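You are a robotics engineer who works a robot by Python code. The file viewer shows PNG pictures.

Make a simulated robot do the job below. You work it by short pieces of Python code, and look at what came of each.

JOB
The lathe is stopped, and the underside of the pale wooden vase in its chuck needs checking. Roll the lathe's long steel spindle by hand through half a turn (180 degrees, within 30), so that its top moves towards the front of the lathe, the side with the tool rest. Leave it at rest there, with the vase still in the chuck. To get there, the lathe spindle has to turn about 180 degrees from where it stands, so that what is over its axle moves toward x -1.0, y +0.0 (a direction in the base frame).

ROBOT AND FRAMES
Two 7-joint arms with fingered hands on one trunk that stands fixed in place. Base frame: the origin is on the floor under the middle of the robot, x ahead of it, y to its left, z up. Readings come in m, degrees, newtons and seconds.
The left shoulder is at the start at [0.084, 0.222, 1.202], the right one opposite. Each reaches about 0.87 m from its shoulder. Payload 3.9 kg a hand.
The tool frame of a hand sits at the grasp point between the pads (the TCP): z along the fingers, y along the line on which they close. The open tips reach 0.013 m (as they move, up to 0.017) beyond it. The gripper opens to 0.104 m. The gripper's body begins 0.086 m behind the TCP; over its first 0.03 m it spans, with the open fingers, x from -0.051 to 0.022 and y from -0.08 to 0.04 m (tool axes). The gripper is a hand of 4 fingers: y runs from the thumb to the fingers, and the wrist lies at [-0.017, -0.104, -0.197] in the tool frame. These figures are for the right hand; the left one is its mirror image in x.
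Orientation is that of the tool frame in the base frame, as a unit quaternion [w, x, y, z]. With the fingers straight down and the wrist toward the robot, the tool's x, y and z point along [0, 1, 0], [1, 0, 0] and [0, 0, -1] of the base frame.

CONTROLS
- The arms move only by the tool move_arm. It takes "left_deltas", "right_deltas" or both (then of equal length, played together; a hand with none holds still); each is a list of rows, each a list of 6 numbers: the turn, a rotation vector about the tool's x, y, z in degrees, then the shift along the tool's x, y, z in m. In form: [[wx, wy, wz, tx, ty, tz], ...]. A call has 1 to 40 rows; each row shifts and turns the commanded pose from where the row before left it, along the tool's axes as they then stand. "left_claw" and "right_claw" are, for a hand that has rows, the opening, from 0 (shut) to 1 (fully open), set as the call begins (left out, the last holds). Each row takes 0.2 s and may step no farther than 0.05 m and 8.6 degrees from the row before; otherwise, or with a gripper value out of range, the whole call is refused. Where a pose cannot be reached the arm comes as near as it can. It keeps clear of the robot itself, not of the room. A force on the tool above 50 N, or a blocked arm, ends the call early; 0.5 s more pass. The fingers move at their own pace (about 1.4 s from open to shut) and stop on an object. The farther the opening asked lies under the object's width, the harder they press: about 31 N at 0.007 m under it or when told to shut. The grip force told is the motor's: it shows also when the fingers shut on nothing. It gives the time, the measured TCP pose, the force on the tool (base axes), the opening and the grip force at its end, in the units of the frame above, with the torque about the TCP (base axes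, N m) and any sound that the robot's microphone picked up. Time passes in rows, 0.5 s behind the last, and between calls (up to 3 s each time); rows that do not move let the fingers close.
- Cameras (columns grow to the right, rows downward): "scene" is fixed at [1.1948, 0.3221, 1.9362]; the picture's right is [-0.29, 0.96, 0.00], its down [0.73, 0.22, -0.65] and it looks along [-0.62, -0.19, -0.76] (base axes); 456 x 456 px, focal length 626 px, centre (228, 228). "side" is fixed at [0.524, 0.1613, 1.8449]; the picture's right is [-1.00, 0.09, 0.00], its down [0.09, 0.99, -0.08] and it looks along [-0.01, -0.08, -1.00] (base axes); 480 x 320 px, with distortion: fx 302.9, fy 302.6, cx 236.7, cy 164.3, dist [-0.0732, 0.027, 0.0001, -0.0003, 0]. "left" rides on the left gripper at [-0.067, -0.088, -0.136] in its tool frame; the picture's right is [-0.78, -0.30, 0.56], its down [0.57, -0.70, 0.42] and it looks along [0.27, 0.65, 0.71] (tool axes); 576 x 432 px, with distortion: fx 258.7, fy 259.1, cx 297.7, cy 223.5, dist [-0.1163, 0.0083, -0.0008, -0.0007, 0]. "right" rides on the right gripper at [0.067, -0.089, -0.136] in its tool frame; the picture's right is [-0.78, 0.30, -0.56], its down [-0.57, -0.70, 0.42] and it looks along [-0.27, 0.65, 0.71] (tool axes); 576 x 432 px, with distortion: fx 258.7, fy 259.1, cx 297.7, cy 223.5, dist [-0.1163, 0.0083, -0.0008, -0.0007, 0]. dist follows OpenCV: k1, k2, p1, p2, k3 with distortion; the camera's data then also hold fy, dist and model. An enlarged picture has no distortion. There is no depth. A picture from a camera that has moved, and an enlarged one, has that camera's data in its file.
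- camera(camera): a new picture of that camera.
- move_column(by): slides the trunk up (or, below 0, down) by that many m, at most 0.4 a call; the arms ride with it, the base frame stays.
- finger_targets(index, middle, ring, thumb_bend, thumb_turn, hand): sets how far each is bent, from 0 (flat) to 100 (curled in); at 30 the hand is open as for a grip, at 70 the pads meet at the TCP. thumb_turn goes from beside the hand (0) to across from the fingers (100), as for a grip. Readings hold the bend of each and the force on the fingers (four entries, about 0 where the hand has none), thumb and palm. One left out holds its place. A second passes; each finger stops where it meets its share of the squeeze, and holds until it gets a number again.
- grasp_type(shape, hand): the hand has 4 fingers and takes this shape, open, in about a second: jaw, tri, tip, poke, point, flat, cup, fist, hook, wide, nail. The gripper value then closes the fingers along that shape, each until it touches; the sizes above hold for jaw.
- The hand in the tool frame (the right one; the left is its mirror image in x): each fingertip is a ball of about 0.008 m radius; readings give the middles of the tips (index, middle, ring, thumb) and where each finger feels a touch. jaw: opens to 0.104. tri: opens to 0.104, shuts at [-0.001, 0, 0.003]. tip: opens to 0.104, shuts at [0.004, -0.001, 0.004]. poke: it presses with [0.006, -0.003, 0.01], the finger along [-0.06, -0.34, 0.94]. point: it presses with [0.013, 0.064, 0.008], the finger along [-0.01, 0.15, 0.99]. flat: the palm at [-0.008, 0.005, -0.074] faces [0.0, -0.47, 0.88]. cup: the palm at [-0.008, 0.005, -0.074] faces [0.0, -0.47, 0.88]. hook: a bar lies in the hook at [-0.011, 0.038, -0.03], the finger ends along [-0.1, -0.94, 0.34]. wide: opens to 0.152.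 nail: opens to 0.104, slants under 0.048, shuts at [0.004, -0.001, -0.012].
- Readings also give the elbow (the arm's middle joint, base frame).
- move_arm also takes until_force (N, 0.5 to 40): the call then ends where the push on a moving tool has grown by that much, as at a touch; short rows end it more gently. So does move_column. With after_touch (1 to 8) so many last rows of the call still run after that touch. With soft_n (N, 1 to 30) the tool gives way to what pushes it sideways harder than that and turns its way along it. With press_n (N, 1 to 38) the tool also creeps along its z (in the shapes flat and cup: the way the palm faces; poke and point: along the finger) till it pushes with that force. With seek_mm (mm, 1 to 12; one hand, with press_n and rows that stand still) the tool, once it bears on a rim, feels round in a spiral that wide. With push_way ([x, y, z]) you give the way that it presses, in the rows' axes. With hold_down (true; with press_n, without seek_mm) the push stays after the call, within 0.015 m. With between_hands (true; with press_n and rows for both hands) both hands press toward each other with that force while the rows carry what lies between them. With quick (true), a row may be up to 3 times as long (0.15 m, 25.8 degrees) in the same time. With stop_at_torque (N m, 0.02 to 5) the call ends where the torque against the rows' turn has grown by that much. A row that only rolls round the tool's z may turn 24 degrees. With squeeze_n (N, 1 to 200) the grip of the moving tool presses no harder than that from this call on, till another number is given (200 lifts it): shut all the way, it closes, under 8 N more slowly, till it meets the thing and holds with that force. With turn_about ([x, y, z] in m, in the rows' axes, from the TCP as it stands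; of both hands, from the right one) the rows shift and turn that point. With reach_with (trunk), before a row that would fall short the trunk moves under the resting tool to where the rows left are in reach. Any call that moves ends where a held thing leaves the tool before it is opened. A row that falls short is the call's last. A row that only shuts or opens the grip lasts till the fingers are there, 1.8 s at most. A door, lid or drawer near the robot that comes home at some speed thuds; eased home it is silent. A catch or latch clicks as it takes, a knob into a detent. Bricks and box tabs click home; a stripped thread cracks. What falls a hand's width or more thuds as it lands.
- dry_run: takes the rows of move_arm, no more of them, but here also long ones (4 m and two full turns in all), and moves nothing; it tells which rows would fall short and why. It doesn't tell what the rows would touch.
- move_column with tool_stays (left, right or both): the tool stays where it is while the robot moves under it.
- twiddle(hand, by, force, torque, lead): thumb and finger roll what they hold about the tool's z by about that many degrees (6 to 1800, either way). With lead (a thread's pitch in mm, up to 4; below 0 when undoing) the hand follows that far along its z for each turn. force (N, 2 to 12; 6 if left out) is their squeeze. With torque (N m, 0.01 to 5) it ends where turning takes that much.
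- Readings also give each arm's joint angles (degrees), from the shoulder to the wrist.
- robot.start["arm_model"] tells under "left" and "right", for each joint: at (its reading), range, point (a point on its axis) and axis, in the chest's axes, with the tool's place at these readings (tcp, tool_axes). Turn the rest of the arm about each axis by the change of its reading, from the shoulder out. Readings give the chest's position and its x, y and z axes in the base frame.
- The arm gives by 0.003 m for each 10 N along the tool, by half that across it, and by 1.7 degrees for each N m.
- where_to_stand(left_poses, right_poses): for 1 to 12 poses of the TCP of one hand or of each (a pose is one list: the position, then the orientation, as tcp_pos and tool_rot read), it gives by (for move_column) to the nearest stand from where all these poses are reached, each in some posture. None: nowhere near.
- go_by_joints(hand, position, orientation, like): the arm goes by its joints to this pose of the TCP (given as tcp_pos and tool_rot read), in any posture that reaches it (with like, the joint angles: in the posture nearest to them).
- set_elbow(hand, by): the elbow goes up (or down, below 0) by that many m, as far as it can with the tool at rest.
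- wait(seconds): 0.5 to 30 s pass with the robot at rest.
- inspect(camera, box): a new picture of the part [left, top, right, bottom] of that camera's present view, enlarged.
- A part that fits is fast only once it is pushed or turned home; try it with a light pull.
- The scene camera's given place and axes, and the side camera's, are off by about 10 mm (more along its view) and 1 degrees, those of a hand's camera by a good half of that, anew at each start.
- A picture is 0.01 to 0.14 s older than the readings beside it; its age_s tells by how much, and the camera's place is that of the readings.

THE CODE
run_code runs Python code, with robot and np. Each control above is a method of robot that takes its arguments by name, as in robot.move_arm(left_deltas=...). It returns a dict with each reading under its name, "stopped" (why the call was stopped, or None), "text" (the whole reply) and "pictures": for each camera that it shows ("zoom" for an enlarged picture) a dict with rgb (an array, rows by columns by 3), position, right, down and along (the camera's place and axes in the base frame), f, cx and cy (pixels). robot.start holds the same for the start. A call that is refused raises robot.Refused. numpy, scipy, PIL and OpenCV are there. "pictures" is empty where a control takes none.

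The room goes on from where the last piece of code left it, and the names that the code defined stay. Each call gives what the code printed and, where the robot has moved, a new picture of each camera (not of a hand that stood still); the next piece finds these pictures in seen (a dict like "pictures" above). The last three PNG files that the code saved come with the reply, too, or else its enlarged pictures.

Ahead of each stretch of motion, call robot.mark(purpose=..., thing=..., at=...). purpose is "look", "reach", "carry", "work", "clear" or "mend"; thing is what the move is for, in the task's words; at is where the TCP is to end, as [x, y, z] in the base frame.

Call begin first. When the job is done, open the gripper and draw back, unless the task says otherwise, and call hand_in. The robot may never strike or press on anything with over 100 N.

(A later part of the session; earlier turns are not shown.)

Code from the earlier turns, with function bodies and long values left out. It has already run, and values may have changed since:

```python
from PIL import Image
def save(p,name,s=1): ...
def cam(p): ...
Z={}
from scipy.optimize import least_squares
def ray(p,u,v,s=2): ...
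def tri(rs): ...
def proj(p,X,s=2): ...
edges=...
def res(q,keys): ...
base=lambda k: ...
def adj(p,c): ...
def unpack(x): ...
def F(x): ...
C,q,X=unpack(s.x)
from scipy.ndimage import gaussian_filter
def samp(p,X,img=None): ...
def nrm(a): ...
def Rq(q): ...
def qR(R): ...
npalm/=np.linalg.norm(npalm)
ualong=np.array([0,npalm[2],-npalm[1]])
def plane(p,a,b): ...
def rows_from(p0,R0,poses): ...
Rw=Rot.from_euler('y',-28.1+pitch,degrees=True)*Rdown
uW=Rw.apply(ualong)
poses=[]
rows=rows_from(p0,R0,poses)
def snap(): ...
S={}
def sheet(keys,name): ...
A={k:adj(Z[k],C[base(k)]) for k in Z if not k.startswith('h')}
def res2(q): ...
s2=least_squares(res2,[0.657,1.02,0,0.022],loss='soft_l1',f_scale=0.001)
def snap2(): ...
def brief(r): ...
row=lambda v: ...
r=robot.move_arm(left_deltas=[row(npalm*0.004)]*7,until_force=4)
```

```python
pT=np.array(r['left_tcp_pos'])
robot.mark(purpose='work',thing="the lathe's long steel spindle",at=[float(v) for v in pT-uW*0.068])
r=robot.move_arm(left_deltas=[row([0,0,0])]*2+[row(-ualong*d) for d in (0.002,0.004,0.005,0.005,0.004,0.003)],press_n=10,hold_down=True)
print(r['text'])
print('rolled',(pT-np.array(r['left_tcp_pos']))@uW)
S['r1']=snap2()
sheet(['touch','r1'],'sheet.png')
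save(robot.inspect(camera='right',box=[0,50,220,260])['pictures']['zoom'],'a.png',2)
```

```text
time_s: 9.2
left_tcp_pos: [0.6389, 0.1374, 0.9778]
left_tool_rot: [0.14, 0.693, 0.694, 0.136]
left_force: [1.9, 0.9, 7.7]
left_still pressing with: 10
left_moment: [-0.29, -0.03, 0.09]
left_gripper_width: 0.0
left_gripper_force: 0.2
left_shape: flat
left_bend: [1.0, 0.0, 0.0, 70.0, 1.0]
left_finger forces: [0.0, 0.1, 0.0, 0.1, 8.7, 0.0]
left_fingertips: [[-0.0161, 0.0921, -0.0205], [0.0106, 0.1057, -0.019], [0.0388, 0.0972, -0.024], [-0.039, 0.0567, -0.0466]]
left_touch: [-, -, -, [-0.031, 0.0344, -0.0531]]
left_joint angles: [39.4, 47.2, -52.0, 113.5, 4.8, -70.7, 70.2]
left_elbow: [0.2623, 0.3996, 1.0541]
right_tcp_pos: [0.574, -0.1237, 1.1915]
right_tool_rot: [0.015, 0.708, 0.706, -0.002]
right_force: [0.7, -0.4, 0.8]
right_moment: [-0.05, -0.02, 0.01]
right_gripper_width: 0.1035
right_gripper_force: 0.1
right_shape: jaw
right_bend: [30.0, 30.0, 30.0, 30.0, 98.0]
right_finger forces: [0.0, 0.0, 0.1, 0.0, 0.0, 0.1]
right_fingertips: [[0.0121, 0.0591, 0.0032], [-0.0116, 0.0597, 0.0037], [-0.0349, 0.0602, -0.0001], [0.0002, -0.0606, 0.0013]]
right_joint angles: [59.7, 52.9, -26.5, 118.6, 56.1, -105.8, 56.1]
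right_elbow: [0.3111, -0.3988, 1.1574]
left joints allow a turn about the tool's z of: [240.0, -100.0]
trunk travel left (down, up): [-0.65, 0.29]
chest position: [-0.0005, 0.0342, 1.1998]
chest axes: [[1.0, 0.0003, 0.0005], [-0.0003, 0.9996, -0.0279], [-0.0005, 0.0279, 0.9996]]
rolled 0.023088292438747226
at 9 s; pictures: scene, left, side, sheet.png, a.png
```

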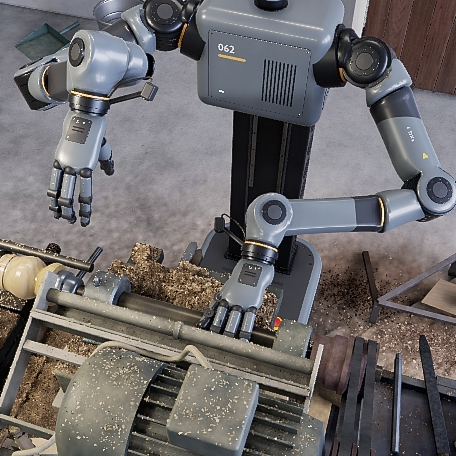

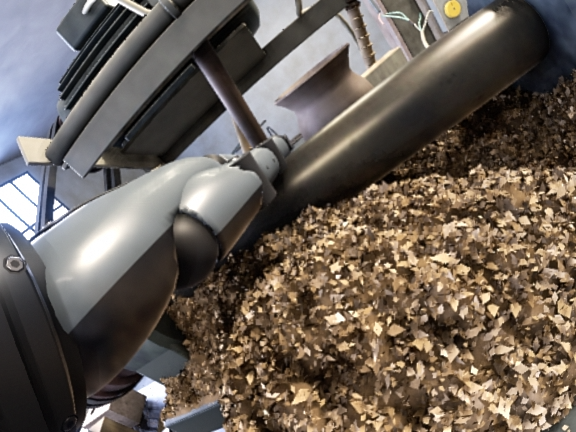

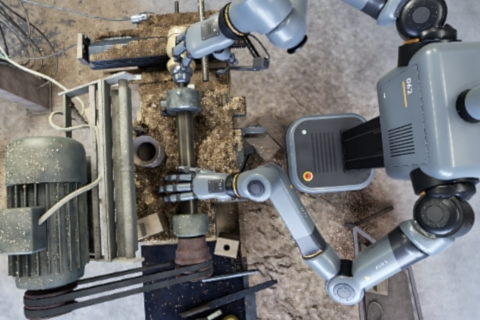

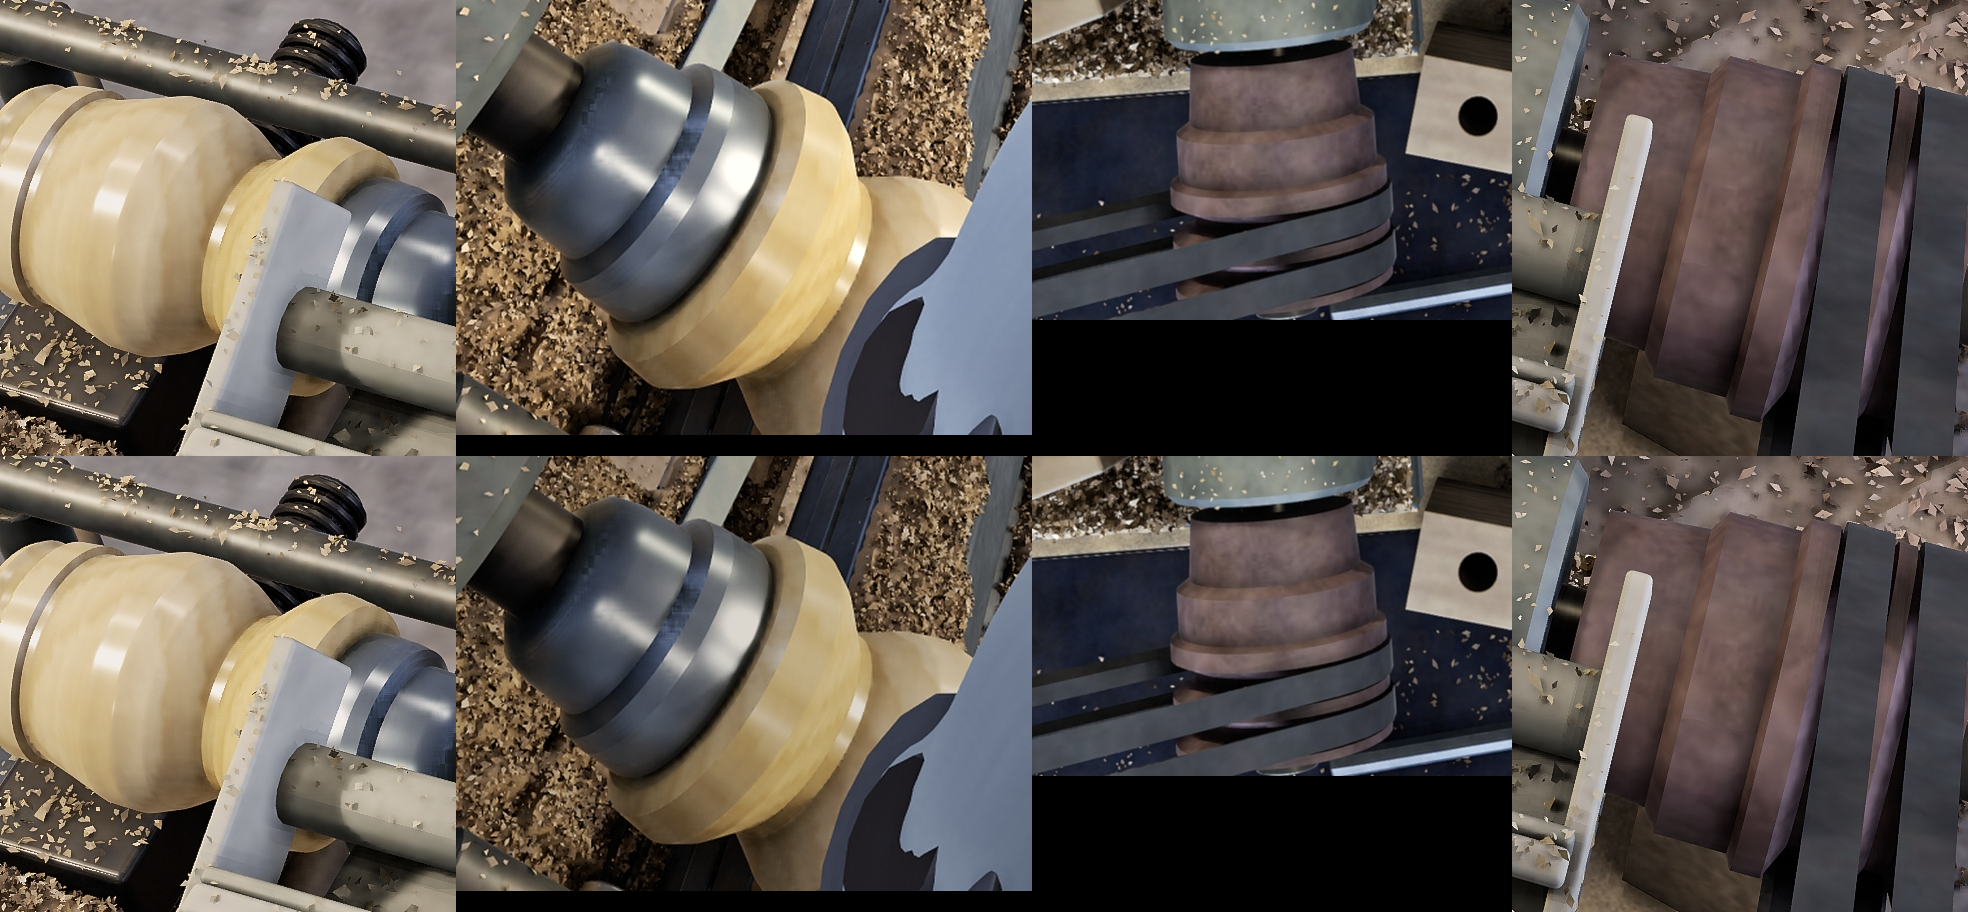

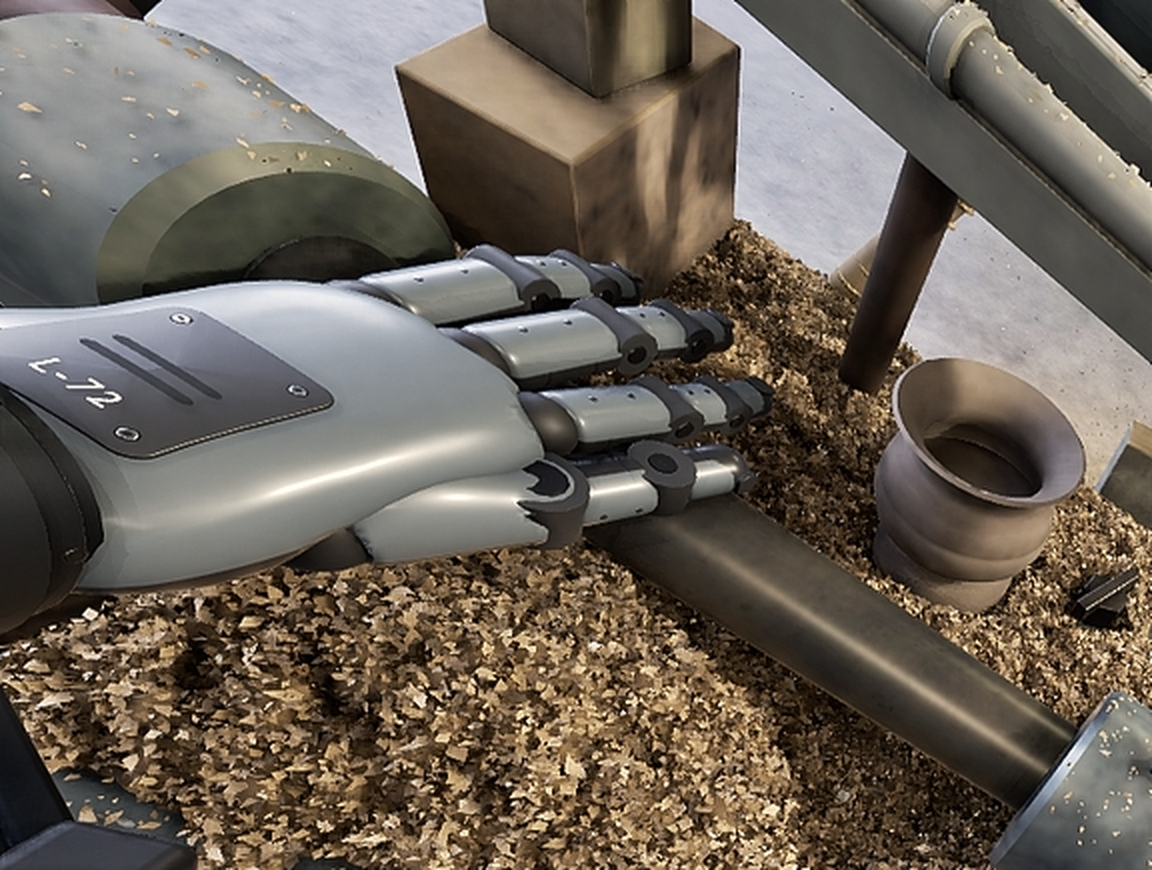

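```python
def fitaxis_for(kind):
    pass
def unwrap(p,x0,z0,ax,rfun,ys,ths,img=None):
    TH,Y=np.meshgrid(np.radians(ths),ys)   # th: from the top toward -x
    R_=rfun(Y)
    P=np.dstack([x0+ax*Y-R_*np.sin(TH),Y,z0+R_*np.cos(TH)])
    n=np.dstack([-np.sin(TH),0*TH,np.cos(TH)])
    v=p['position']-P;v/=np.linalg.norm(v,axis=2,keepdims=True)
    g=np.log(p['rgb'].astype(np.float32).mean(2)+8) if img is None else img
    d=P-p['position'];z=d@p['along'];u=p['cx']+p['f']*(d@p['right'])/z;w=p['cy']+p['f']*(d@p['down'])/z
    ok=((n*v).sum(2)>0.3)&(u>1)&(w>1)&(u<g.shape[1]-1)&(w<g.shape[0]-1)
    return samp(p,P,g),ok
ths=np.arange(-120,160,0.5)
def hp(a,ok,sy,st):
    w=ok.astype(float)
    lo=gaussian_filter(a*w,(sy,st))/np.maximum(gaussian_filter(w,(sy,st)),1e-3)
    return gaussian_filter((a-lo)*w,1.5)*w
ysS=np.arange(-0.03,0.07,0.00025)
U={}
for k in ('hover','touch','r1'):
    a,ok=unwrap(S[k]['left'],0.6572,1.0170,0.0078,lambda Y:0.0217+0*Y,ysS,ths)
    U[k]=(hp(a,ok,14,1),ok)
def corr(a,b,lo=-30,hi=130):
    out=[]
    for sft in range(int(lo*2),int(hi*2)):
        A_=np.roll(a[0],sft,1);m=np.roll(a[1],sft,1)&b[1]
        if m.sum()<2000: out.append(0);continue
        x=A_[m];y=b[0][m];out.append((x@y)/np.sqrt((x@x)*(y@y)))
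    out=np.array(out);ang=np.arange(int(lo*2),int(hi*2))/2
    pk=[i for i in range(1,len(out)-1) if out[i]>out[i-1] and out[i]>=out[i+1]]
    pk=sorted(pk,key=lambda i:-out[i])[:3]
    return [(float(ang[i]),round(float(out[i]),2)) for i in pk]
print(corr(U['hover'],U['touch']),corr(U['touch'],U['r1']))
Image.fromarray(np.hstack([np.clip(128+U[k][0]*2500,0,255)[:,200:] for k in U]).astype(np.uint8)).save('u.png')
d=[np.clip(128+6*(gaussian_filter(S['r1'][c]['rgb'].astype(float).mean(2),1)-gaussian_filter(S['touch'][c]['rgb'].astype(float).mean(2),1)),0,255)[:435] for c in('scene','right','scenep')]
Image.fromarray(np.hstack(d).astype(np.uint8)).save('d.png')
save(S['touch']['scene'],'v.png',2)
```

```text
[(4.0, 0.6), (98.0, 0.14), (-18.0, 0.12)] [(-1.5, 0.55), (117.5, 0.24), (84.0, 0.17)]
at 9 s; pictures: u.png, d.png, v.png
```

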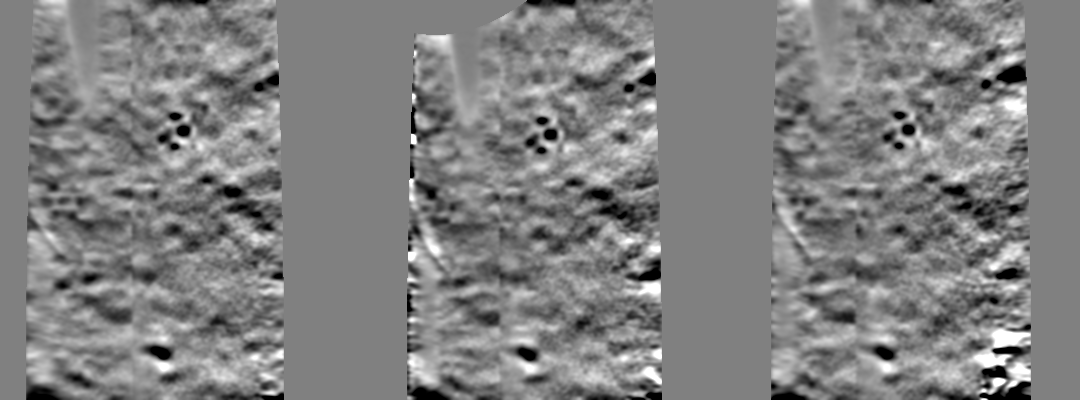

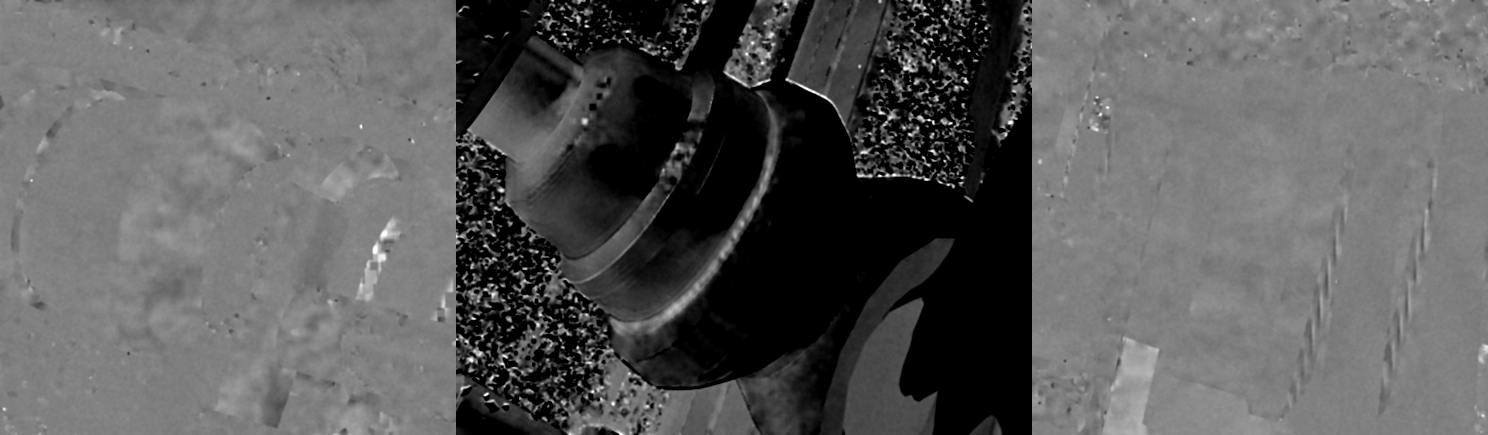

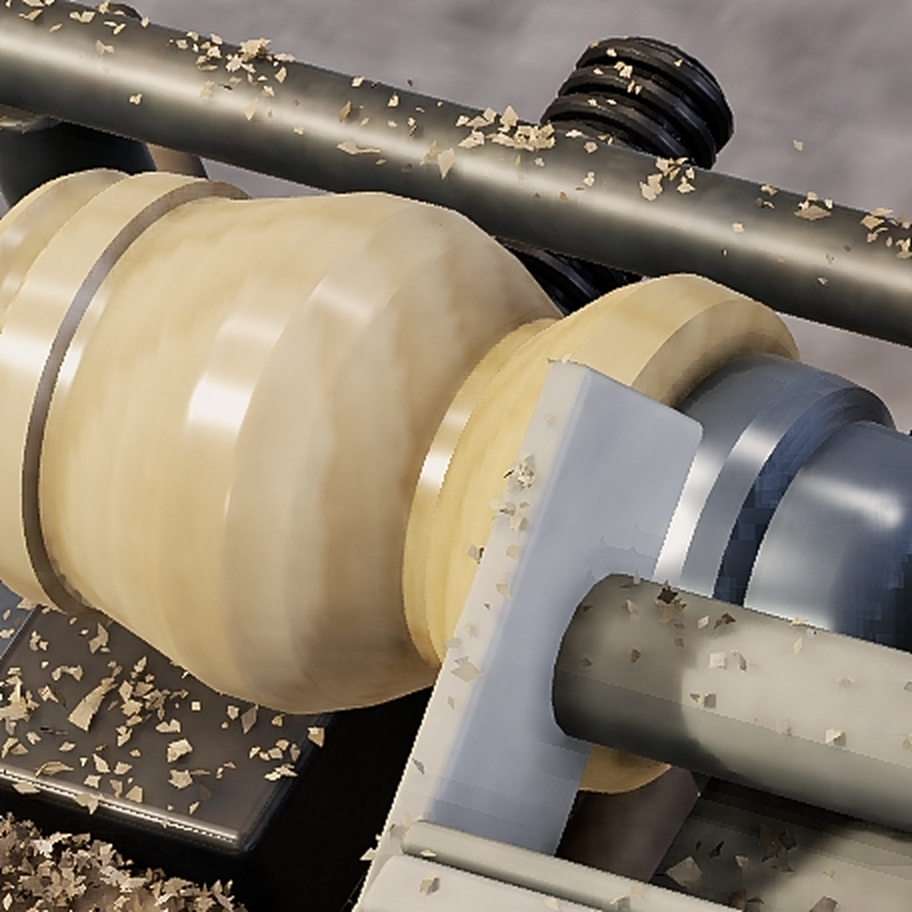

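```python
p1=np.array(r['left_tcp_pos'])
robot.mark(purpose='work',thing="the lathe's long steel spindle",at=[float(v) for v in p1-uW*0.023])
r=robot.move_arm(left_deltas=[row([0,0,0])]*2+[row(-ualong*d) for d in (0.002,0.004,0.005,0.005,0.004,0.003)],press_n=25,hold_down=True)
def brief(r):
    print('\n'.join(l for l in r['text'].split('\n') if not l.startswith(('right','chest','trunk','left joints','left_joint','left_elbow','left_gripper'))))
brief(r)
print('rolled',(p1-np.array(r['left_tcp_pos']))@uW)
S['r2']=snap2()
def addU(k):
    a,ok=unwrap(S[k]['left'],0.6572,1.0170,0.0078,lambda Y:0.0217+0*Y,ysS,ths)
    U[k]=(hp(a,ok,14,1),ok)
def showU(keys): Image.fromarray(np.hstack([np.clip(128+U[k][0]*2500,0,255)[:,200:] for k in keys]).astype(np.uint8)).save('u.png')
addU('r2');print(corr(U['r1'],U['r2']));showU(['hover','r1','r2'])
sheet(['r1','r2'],'sheet.png')
save(robot.inspect(camera='right',box=[0,50,220,260])['pictures']['zoom'],'a.png',2)
```

```text
time_s: 11.3
left_tcp_pos: [0.6132, 0.1372, 0.9722]
left_tool_rot: [0.155, 0.691, 0.692, 0.14]
left_force: [-4.0, 3.1, 15.2]
left_still pressing with: 25
left_moment: [-0.72, -0.75, -0.07]
left_shape: flat
left_bend: [1.0, 0.0, 0.0, 73.0, 1.0]
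left_finger forces: [0.0, 0.0, 0.7, 0.1, 13.9, 0.1]
left_fingertips: [[-0.0176, 0.095, -0.0262], [0.0106, 0.1057, -0.019], [0.0388, 0.0972, -0.024], [-0.0442, 0.0536, -0.0467]]
left_touch: [-, -, [0.038, 0.0749, -0.0367], [-0.0443, 0.0554, -0.0412]]
rolled 0.0249729497535579
[(122.5, 0.18), (4.0, 0.16), (40.5, 0.12)]
at 11 s; pictures: scene, left, side, u.png, sheet.png, a.png
```

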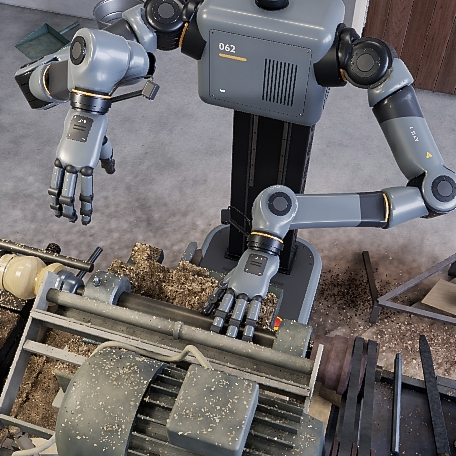

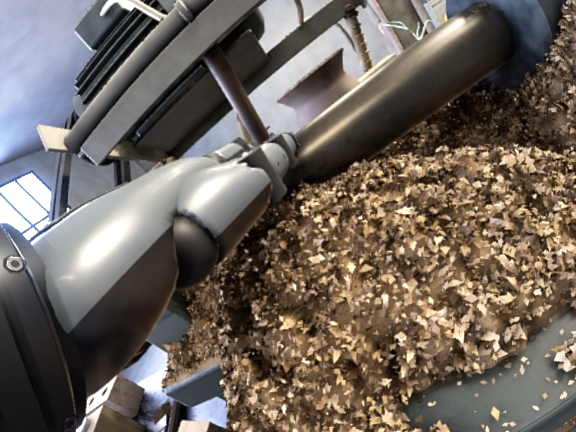

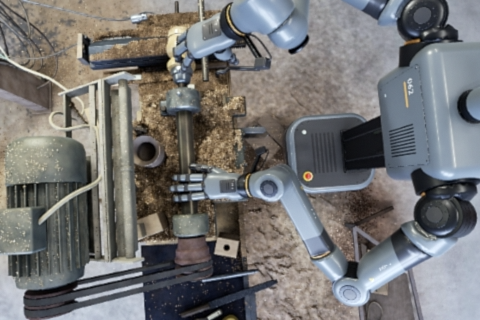

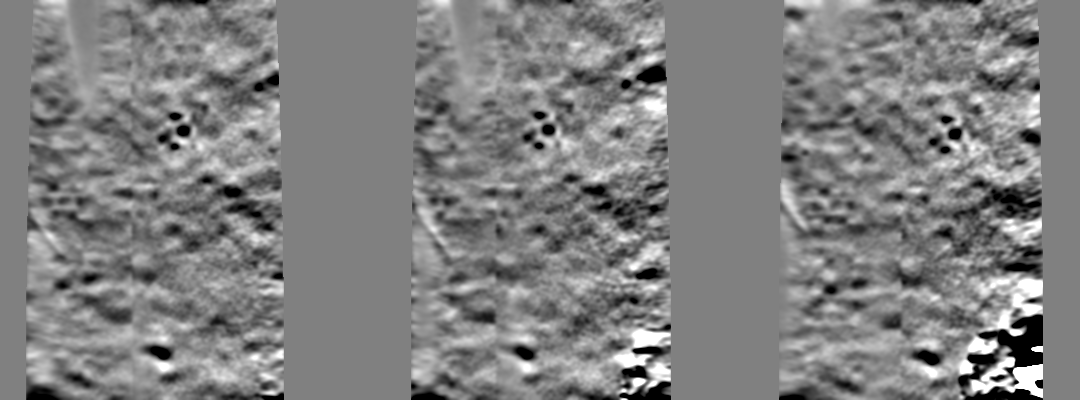

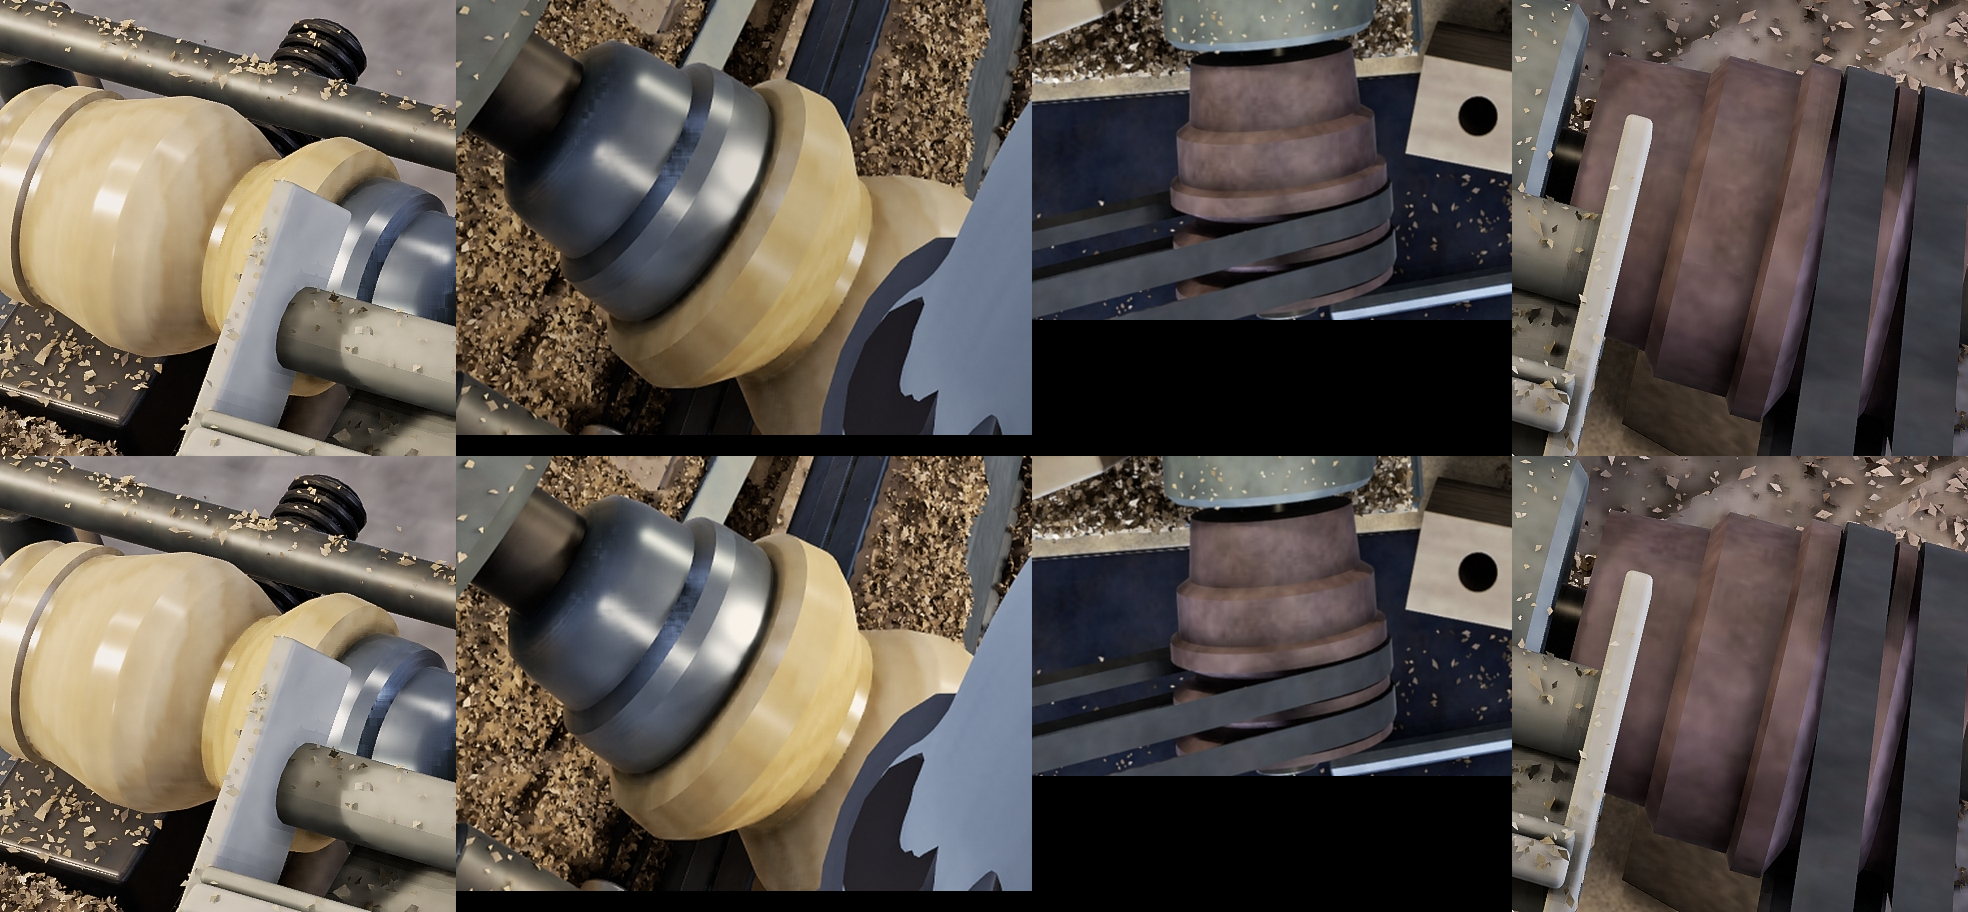

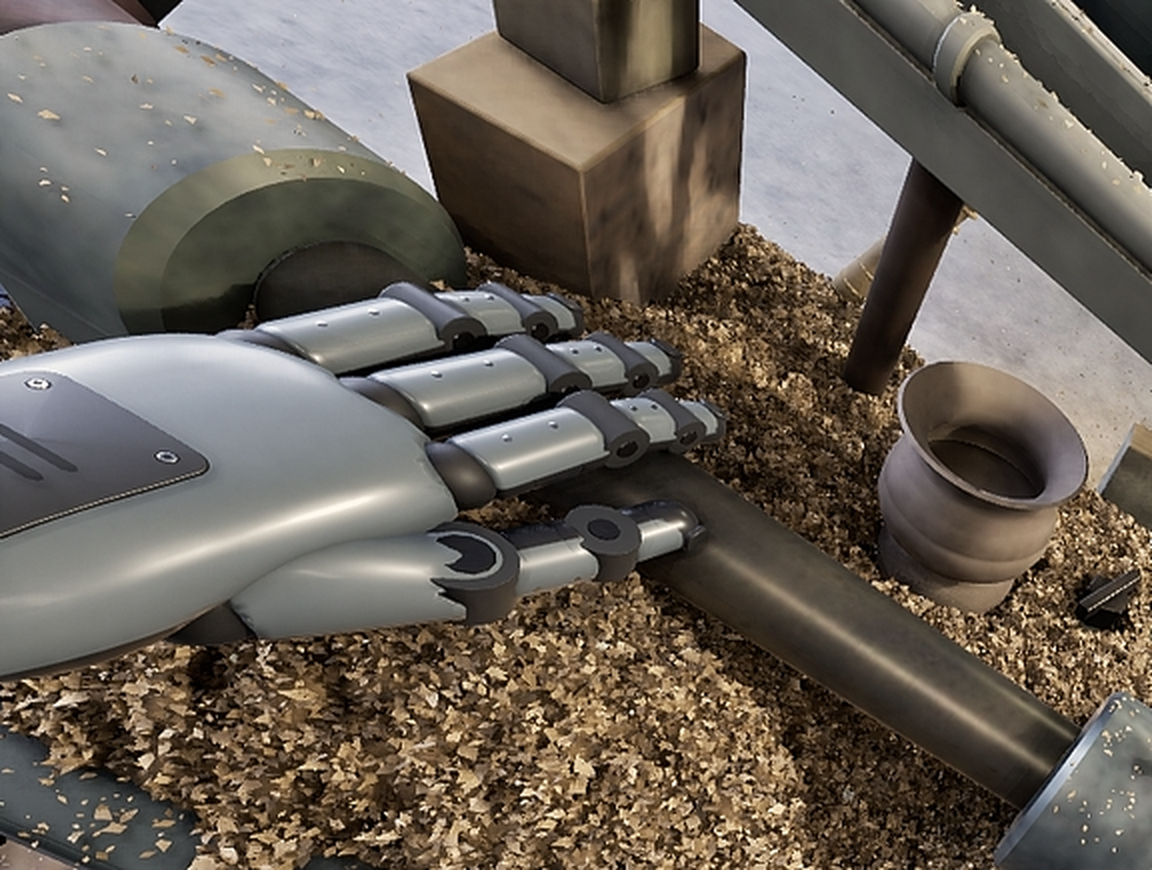

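```python
p2=np.array(r['left_tcp_pos'])
robot.mark(purpose='work',thing="the lathe's long steel spindle",at=[float(v) for v in p2-uW*0.021])
r=robot.move_arm(left_deltas=[row(-ualong*d) for d in (0.001,0.002,0.003,0.004,0.004,0.004,0.003)],press_n=25,hold_down=True)
brief(r)
print('rolled',(p2-np.array(r['left_tcp_pos']))@uW)
S['r3']=snap2()
ysS=np.arange(-0.04,0.045,0.00025)
def addU(k):
    a,ok=unwrap(S[k]['left'],0.6572,1.0170,0.0078,lambda Y:0.0217+0*Y,ysS,ths)
    ok=ok&(ths[None,:]<100)
    h=hp(a,ok,14,1);U[k]=(np.clip(h,-0.03,0.03),ok)
for k in ('hover','r1','r2','r3'): addU(k)
print(corr(U['r1'],U['r2']),corr(U['r2'],U['r3']));showU(['hover','r2','r3'])
sheet(['r2','r3'],'sheet.png')
save(robot.inspect(camera='right',box=[0,50,220,260])['pictures']['zoom'],'a.png',2)
```

```text
time_s: 13.2
left_tcp_pos: [0.5978, 0.1373, 0.9709]
left_tool_rot: [0.149, 0.694, 0.688, 0.152]
left_force: [13.0, 0.6, 23.0]
left_still pressing with: 25
left_moment: [0.12, -0.7, -0.07]
left_shape: flat
left_bend: [0.0, 0.0, 0.0, 70.0, 0.0]
left_finger forces: [10.5, 8.2, 7.4, 0.0, 0.2, 0.0]
left_fingertips: [[-0.0175, 0.098, -0.0287], [0.0113, 0.1092, -0.0231], [0.0383, 0.0985, -0.0265], [-0.0401, 0.0559, -0.0475]]
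left_touch: [[-0.0163, 0.085, -0.0342], [0.0111, 0.0891, -0.0319], [0.0389, 0.0915, -0.0291], -]
rolled 0.015179432465035992
[(22.5, 0.45), (2.0, 0.26), (40.0, 0.17)] [(21.0, 0.49), (4.5, 0.25), (-3.5, 0.25)]
at 13 s; pictures: scene, left, side, u.png, sheet.png, a.png
```

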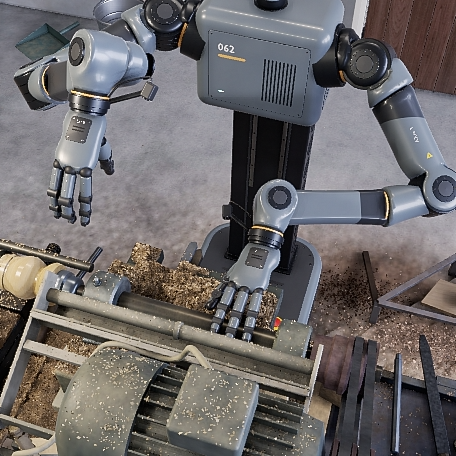

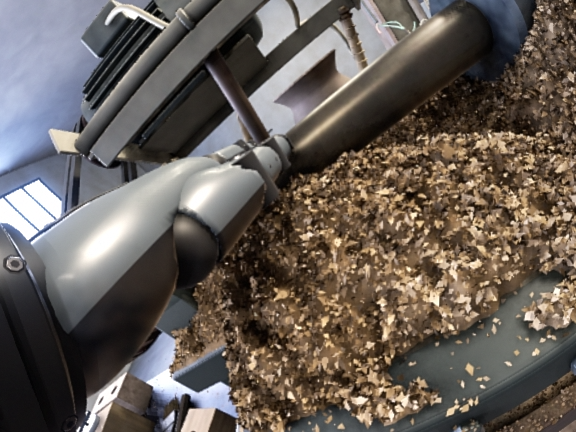

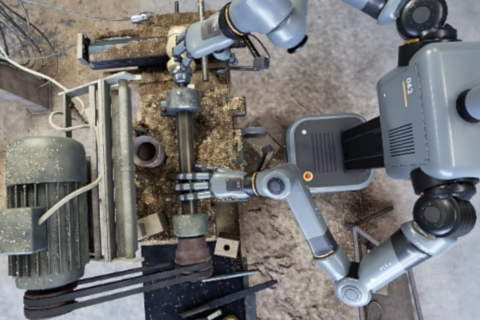

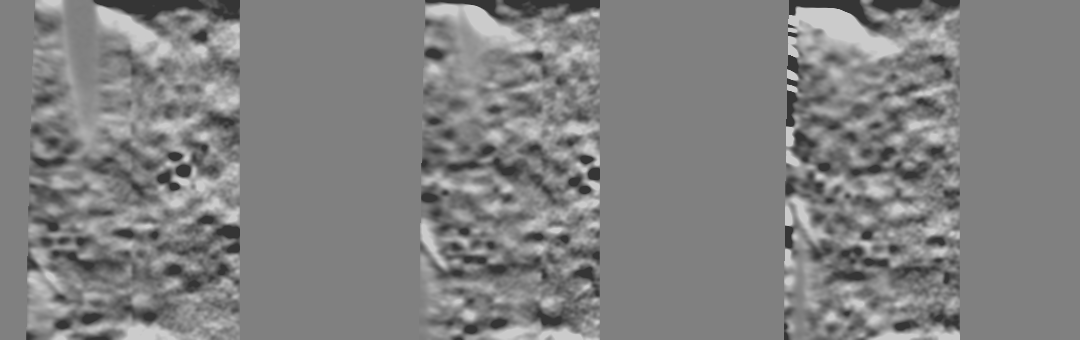

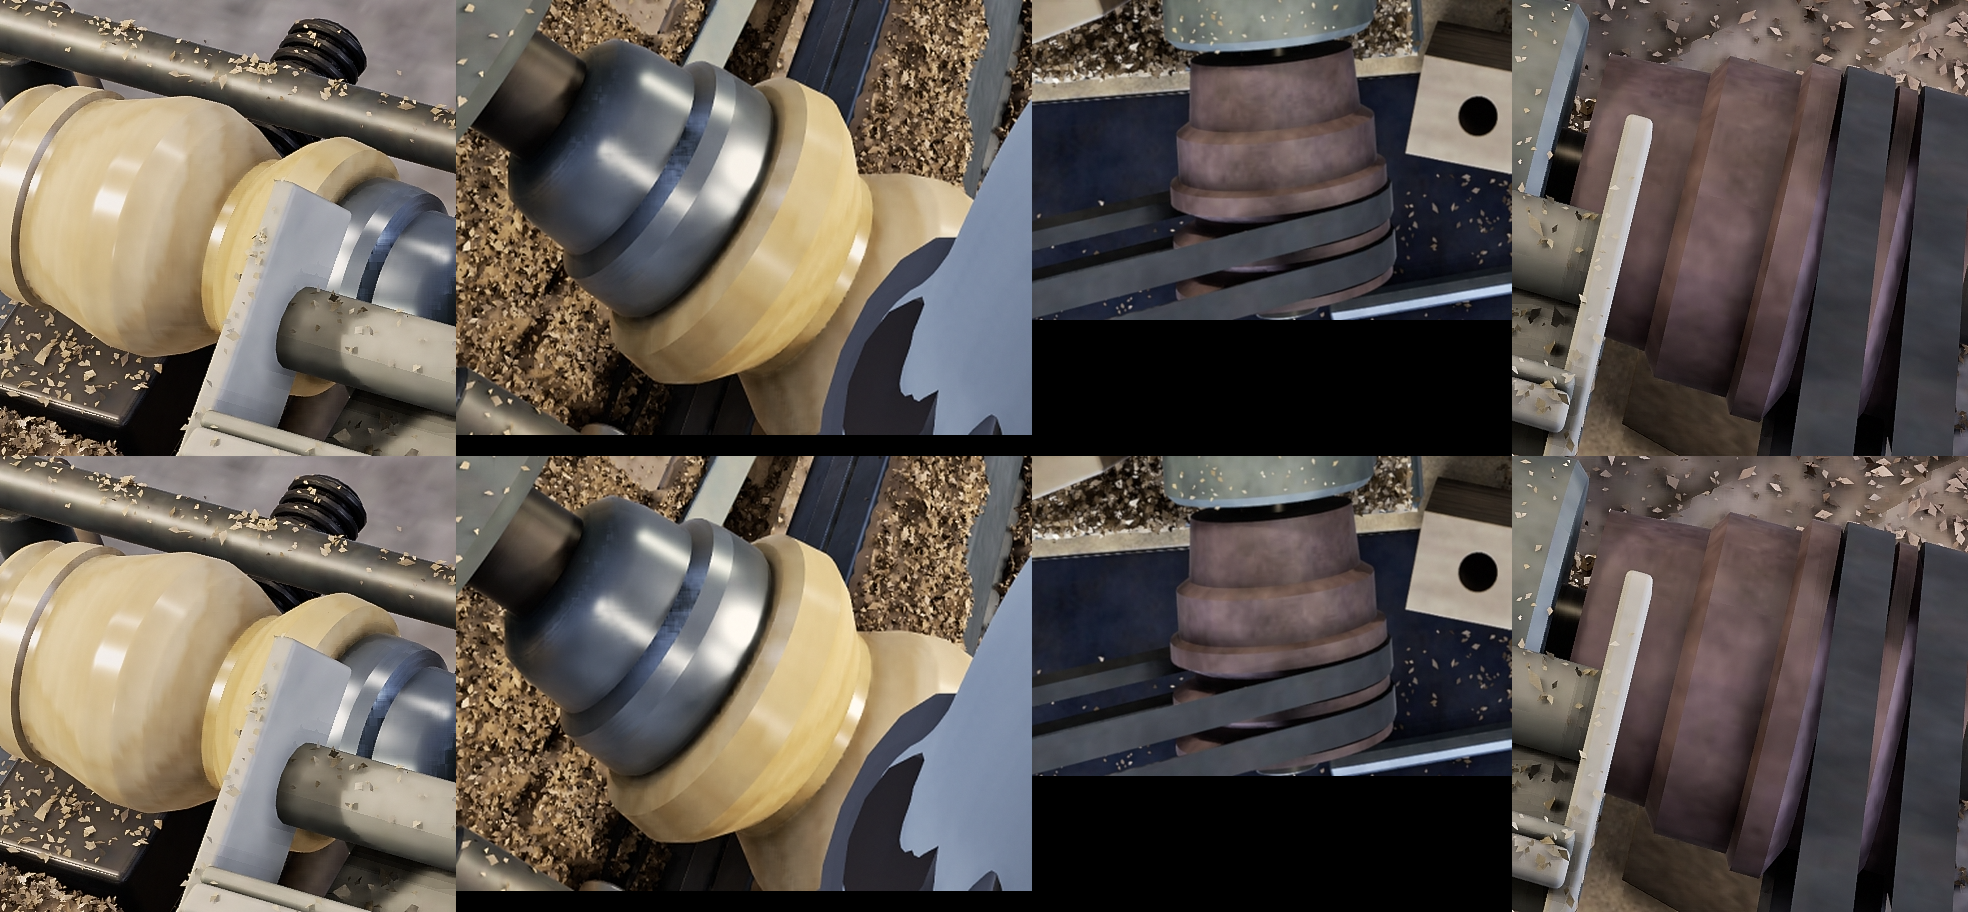

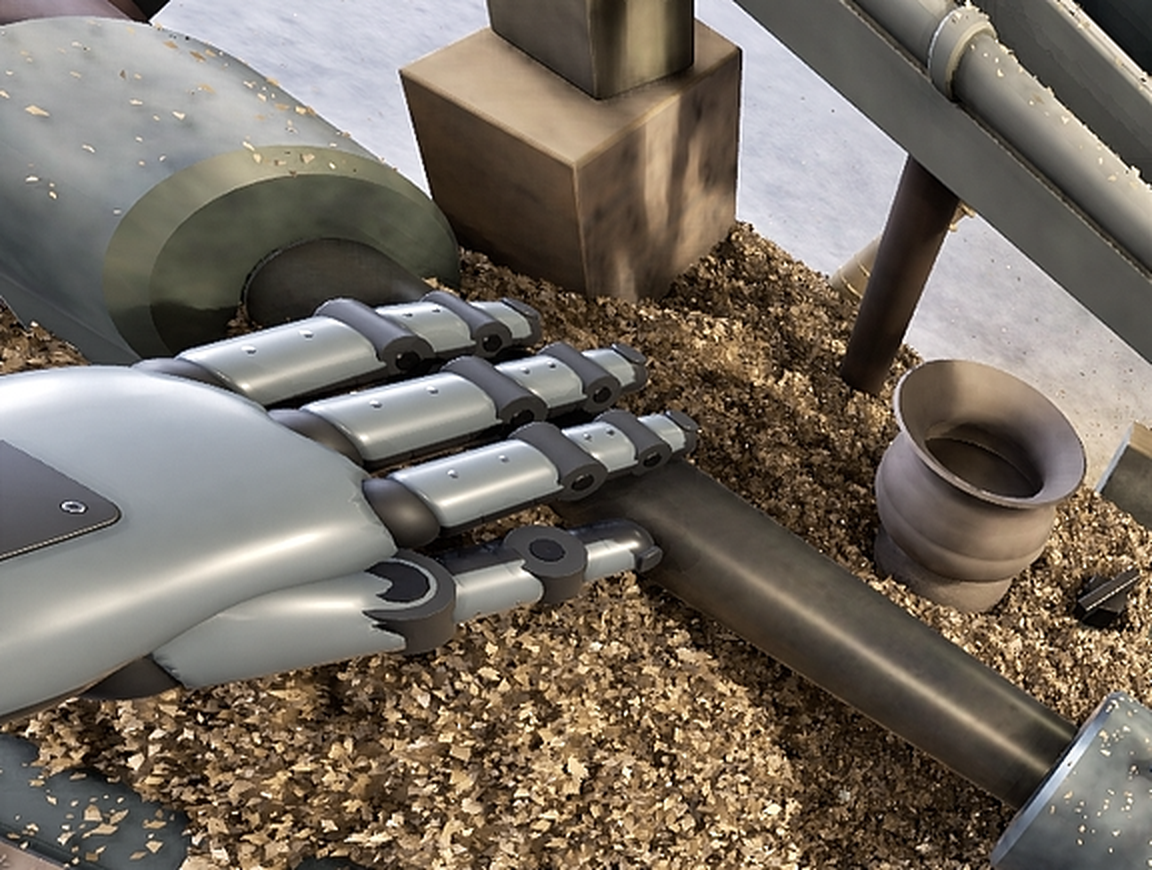

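```python
def Ap(k,c):
    b='scene' if c.startswith('scene') else c
    return adj(S[k][c],C[b])
def tang(p,u,v,x0=0.6565,z0=1.0203,ax=0.009):
    o,d=ray(p,u,v,1);a=np.array([ax,1,0]);a/=np.linalg.norm(a);P=np.array([x0,0,z0])
    n=np.cross(a,d);n/=np.linalg.norm(n)
    t=np.linalg.lstsq(np.c_[a,-d],o-P,rcond=None)[0]
    return round(float((o-P)@n),4),round(float(t[0]),4)
p=Ap('touch','scenep')
for uv in [(100,56),(190,70),(222,58),(285,73),(98,338),(130,349),(150,378),(212,396)]: print('scene',uv,tang(p,*uv))
p=Ap('touch','side')
for uv in [(158,65),(158,120),(145,135),(147,175),(322,50),(328,103),(343,118),(344,155)]: print('side',uv,tang(p,*uv))
```

```text
scene (100, 56) (0.0324, 0.2836)
scene (190, 70) (0.0349, 0.3082)
scene (222, 58) (0.0402, 0.3158)
scene (285, 73) (0.0405, 0.3332)
scene (98, 338) (-0.0413, 0.3004)
scene (130, 349) (-0.0419, 0.3094)
scene (150, 378) (-0.0479, 0.3163)
scene (212, 396) (-0.0481, 0.3333)
side (158, 65) (-0.0357, 0.2861)
side (158, 120) (-0.037, 0.3105)
side (145, 135) (-0.043, 0.3165)
side (147, 175) (-0.043, 0.3342)
side (322, 50) (0.0387, 0.2862)
side (328, 103) (0.04, 0.3103)
side (343, 118) (0.0464, 0.3176)
side (344, 155) (0.0459, 0.3343)
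at 13 s; pictures: none, as the robot has not moved
```

```python
thP=np.arange(-130,110,0.5)
def pul(k,c):
    p=Ap(k,c)
    if c=='scenep':
        # offset of the axis across the view: -0.0037
        v=p['position']-np.array([0.659,0.32,1.0203]);v[1]=0;v/=np.linalg.norm(v);e=np.array([v[2],0,-v[0]])
        x0,z0=0.6565+0.0037*e[0],1.0203+0.0037*e[2]
        segs=[(np.arange(0.3175,0.3325,0.00025),0.0442),(np.arange(0.298,0.307,0.00025),0.0382)]
    else:
        x0,z0=0.6565-0.0015,1.0203
        segs=[(np.arange(0.3185,0.333,0.00025),0.0446),(np.arange(0.288,0.309,0.00025),0.0378)]
    aa=[];oo=[]
    for ys_,R_ in segs:
        a,ok=unwrap(p,x0,z0,0.009,lambda Y:R_+0*Y,ys_,thP)
        h=hp(a,ok,3,16)
        w=ok.astype(float);h=(h-(h*w).sum(0)/np.maximum(w.sum(0),1)*0.5)*w
        aa.append(np.clip(h,-0.06,0.06));oo.append(ok)
    return np.vstack(aa),np.vstack(oo)
def corr(a,b,lo=-20,hi=110):
    out=[];n=a[0].shape[1];ang=np.arange(int(lo*2),int(hi*2))
    for s_ in ang:
        if s_>=0: x,mx,y,my=a[0][:,:n-s_],a[1][:,:n-s_],b[0][:,s_:],b[1][:,s_:]
        else: x,mx,y,my=a[0][:,-s_:],a[1][:,-s_:],b[0][:,:s_],b[1][:,:s_]
        m=mx&my
        if m.sum()<2500: out.append(0);continue
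        x=x[m];y=y[m];out.append((x@y)/np.sqrt((x@x)*(y@y)))
    pk=[i for i in range(1,len(out)-1) if out[i]>out[i-1] and out[i]>=out[i+1]]
    return [(float(ang[i]/2),round(float(out[i]),2)) for i in sorted(pk,key=lambda i:-out[i])[:3]]
def turn(a,b):
    for c in('scenep','side'): print(a,b,c,corr(pul(a,c),pul(b,c)))
for a,b in(('start','touch'),('start','r1'),('r1','r2'),('r2','r3'),('start','r3')): turn(a,b)
def showP(keys):
    Image.fromarray(np.vstack([np.clip(128+pul(k,c)[0]*2000,0,255) for c in('scenep','side') for k in keys]).astype(np.uint8)).resize((960,None or 2*sum(pul(k,c)[0].shape[0] for c in('scenep','side') for k in keys))).save('p.png')
showP(['start','r2','r3'])
```

```text
start touch scenep [(0.0, 0.99), (20.0, 0.2), (59.0, 0.16)]
start touch side [(0.0, 0.98), (78.5, 0.14), (107.5, 0.12)]
start r1 scenep [(0.0, 0.99), (20.5, 0.2), (41.0, 0.16)]
start r1 side [(0.0, 0.98), (78.5, 0.13), (75.0, 0.13)]
r1 r2 scenep [(23.0, 0.72), (0.5, 0.42), (-11.5, 0.26)]
r1 r2 side [(23.0, 0.81), (101.0, 0.36), (-1.0, 0.17)]
r2 r3 scenep [(17.5, 0.77), (-4.0, 0.33), (52.5, 0.13)]
r2 r3 side [(17.5, 0.81), (97.0, 0.17), (75.5, 0.12)]
start r3 scenep [(41.0, 0.62), (-0.5, 0.45), (-18.0, 0.24)]
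start r3 side [(40.5, 0.81), (-1.0, 0.15), (82.0, 0.13)]
at 13 s; pictures: p.png
```

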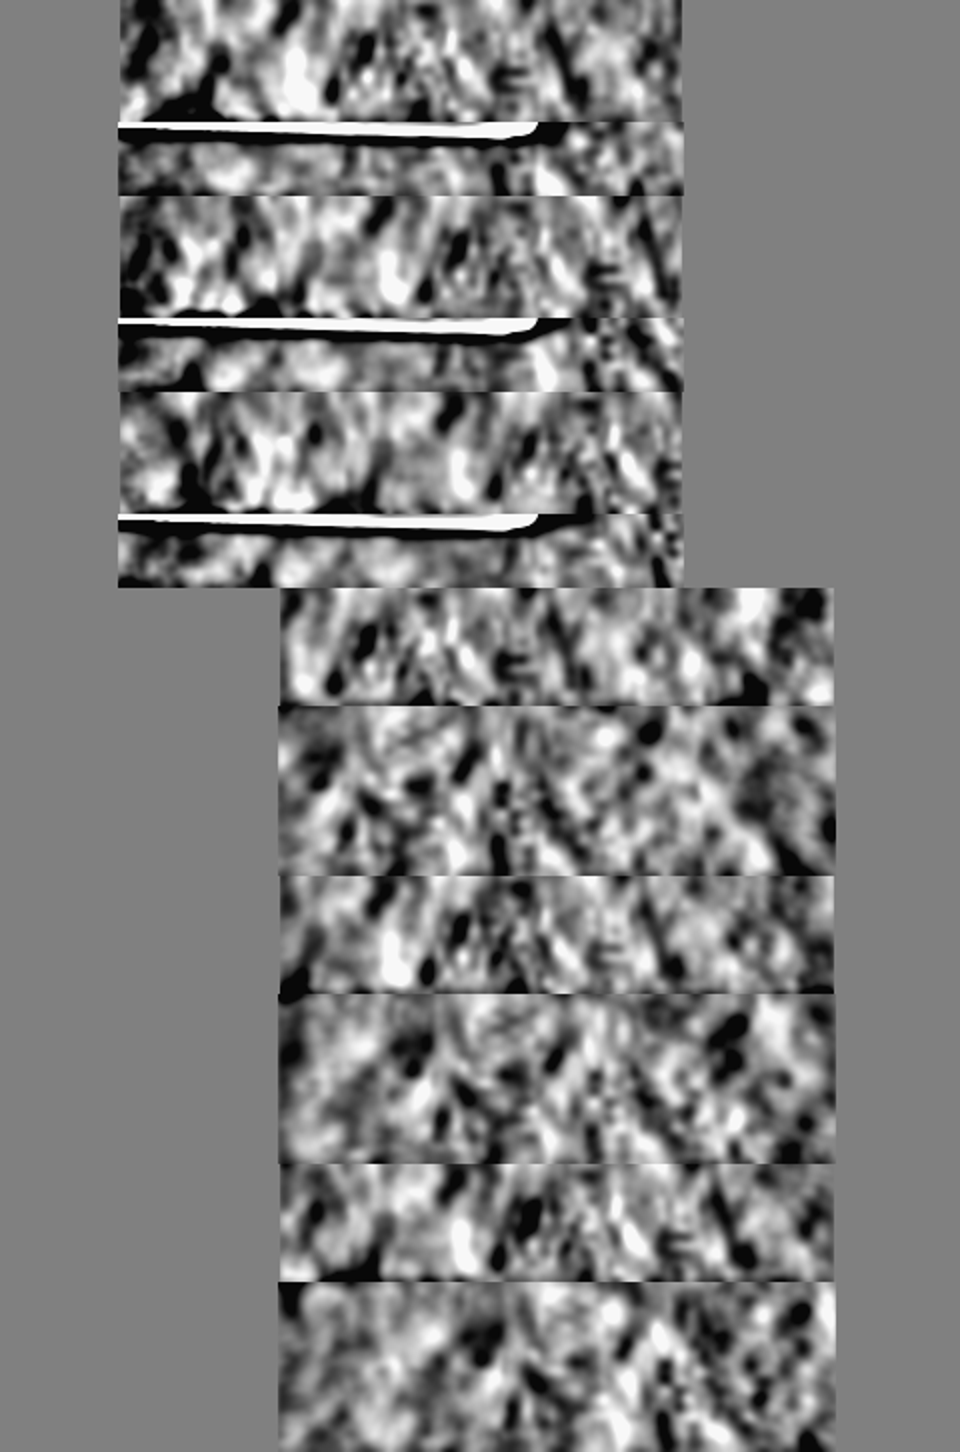

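```python
p3=np.array(r['left_tcp_pos'])
robot.mark(purpose='work',thing="the lathe's long steel spindle",at=[float(v) for v in p3-uW*0.011])
r=robot.move_arm(left_deltas=[row(-ualong*d) for d in (0.002,0.0035,0.0035,0.002)],press_n=28,hold_down=True)
brief(r)
print('rolled',(p3-np.array(r['left_tcp_pos']))@uW)
S['r4']=snap2()
turn('r3','r4');turn('start','r4')
save(robot.inspect(camera='right',box=[0,50,220,260])['pictures']['zoom'],'a.png',2)
```

```text
time_s: 14.5
left_tcp_pos: [0.5883, 0.1375, 0.9757]
left_tool_rot: [0.156, 0.692, 0.687, 0.16]
left_force: [16.4, 0.9, 29.5]
left_still pressing with: 28
left_moment: [0.17, -1.19, -0.1]
left_shape: flat
left_bend: [0.0, 0.0, 0.0, 70.0, 0.0]
left_finger forces: [14.1, 7.1, 10.8, 0.1, 0.0, 0.2]
left_fingertips: [[-0.0169, 0.098, -0.0274], [0.0115, 0.1056, -0.0207], [0.0396, 0.0996, -0.0253], [-0.0419, 0.056, -0.0464]]
left_touch: [[-0.0171, 0.095, -0.0224], [0.0107, 0.0974, -0.0208], [0.0388, 0.0957, -0.0213], -]
rolled 0.00995010828671818
r3 r4 scenep [(25.5, 0.71), (-10.5, 0.3), (2.0, 0.29)]
r3 r4 side [(25.5, 0.8), (84.5, 0.19), (2.5, 0.16)]
start r4 scenep [(66.5, 0.54), (7.5, 0.31), (-11.0, 0.27)]
start r4 side [(66.5, 0.81), (102.0, 0.11), (-16.0, 0.11)]
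at 15 s; pictures: scene, left, side, a.png
```

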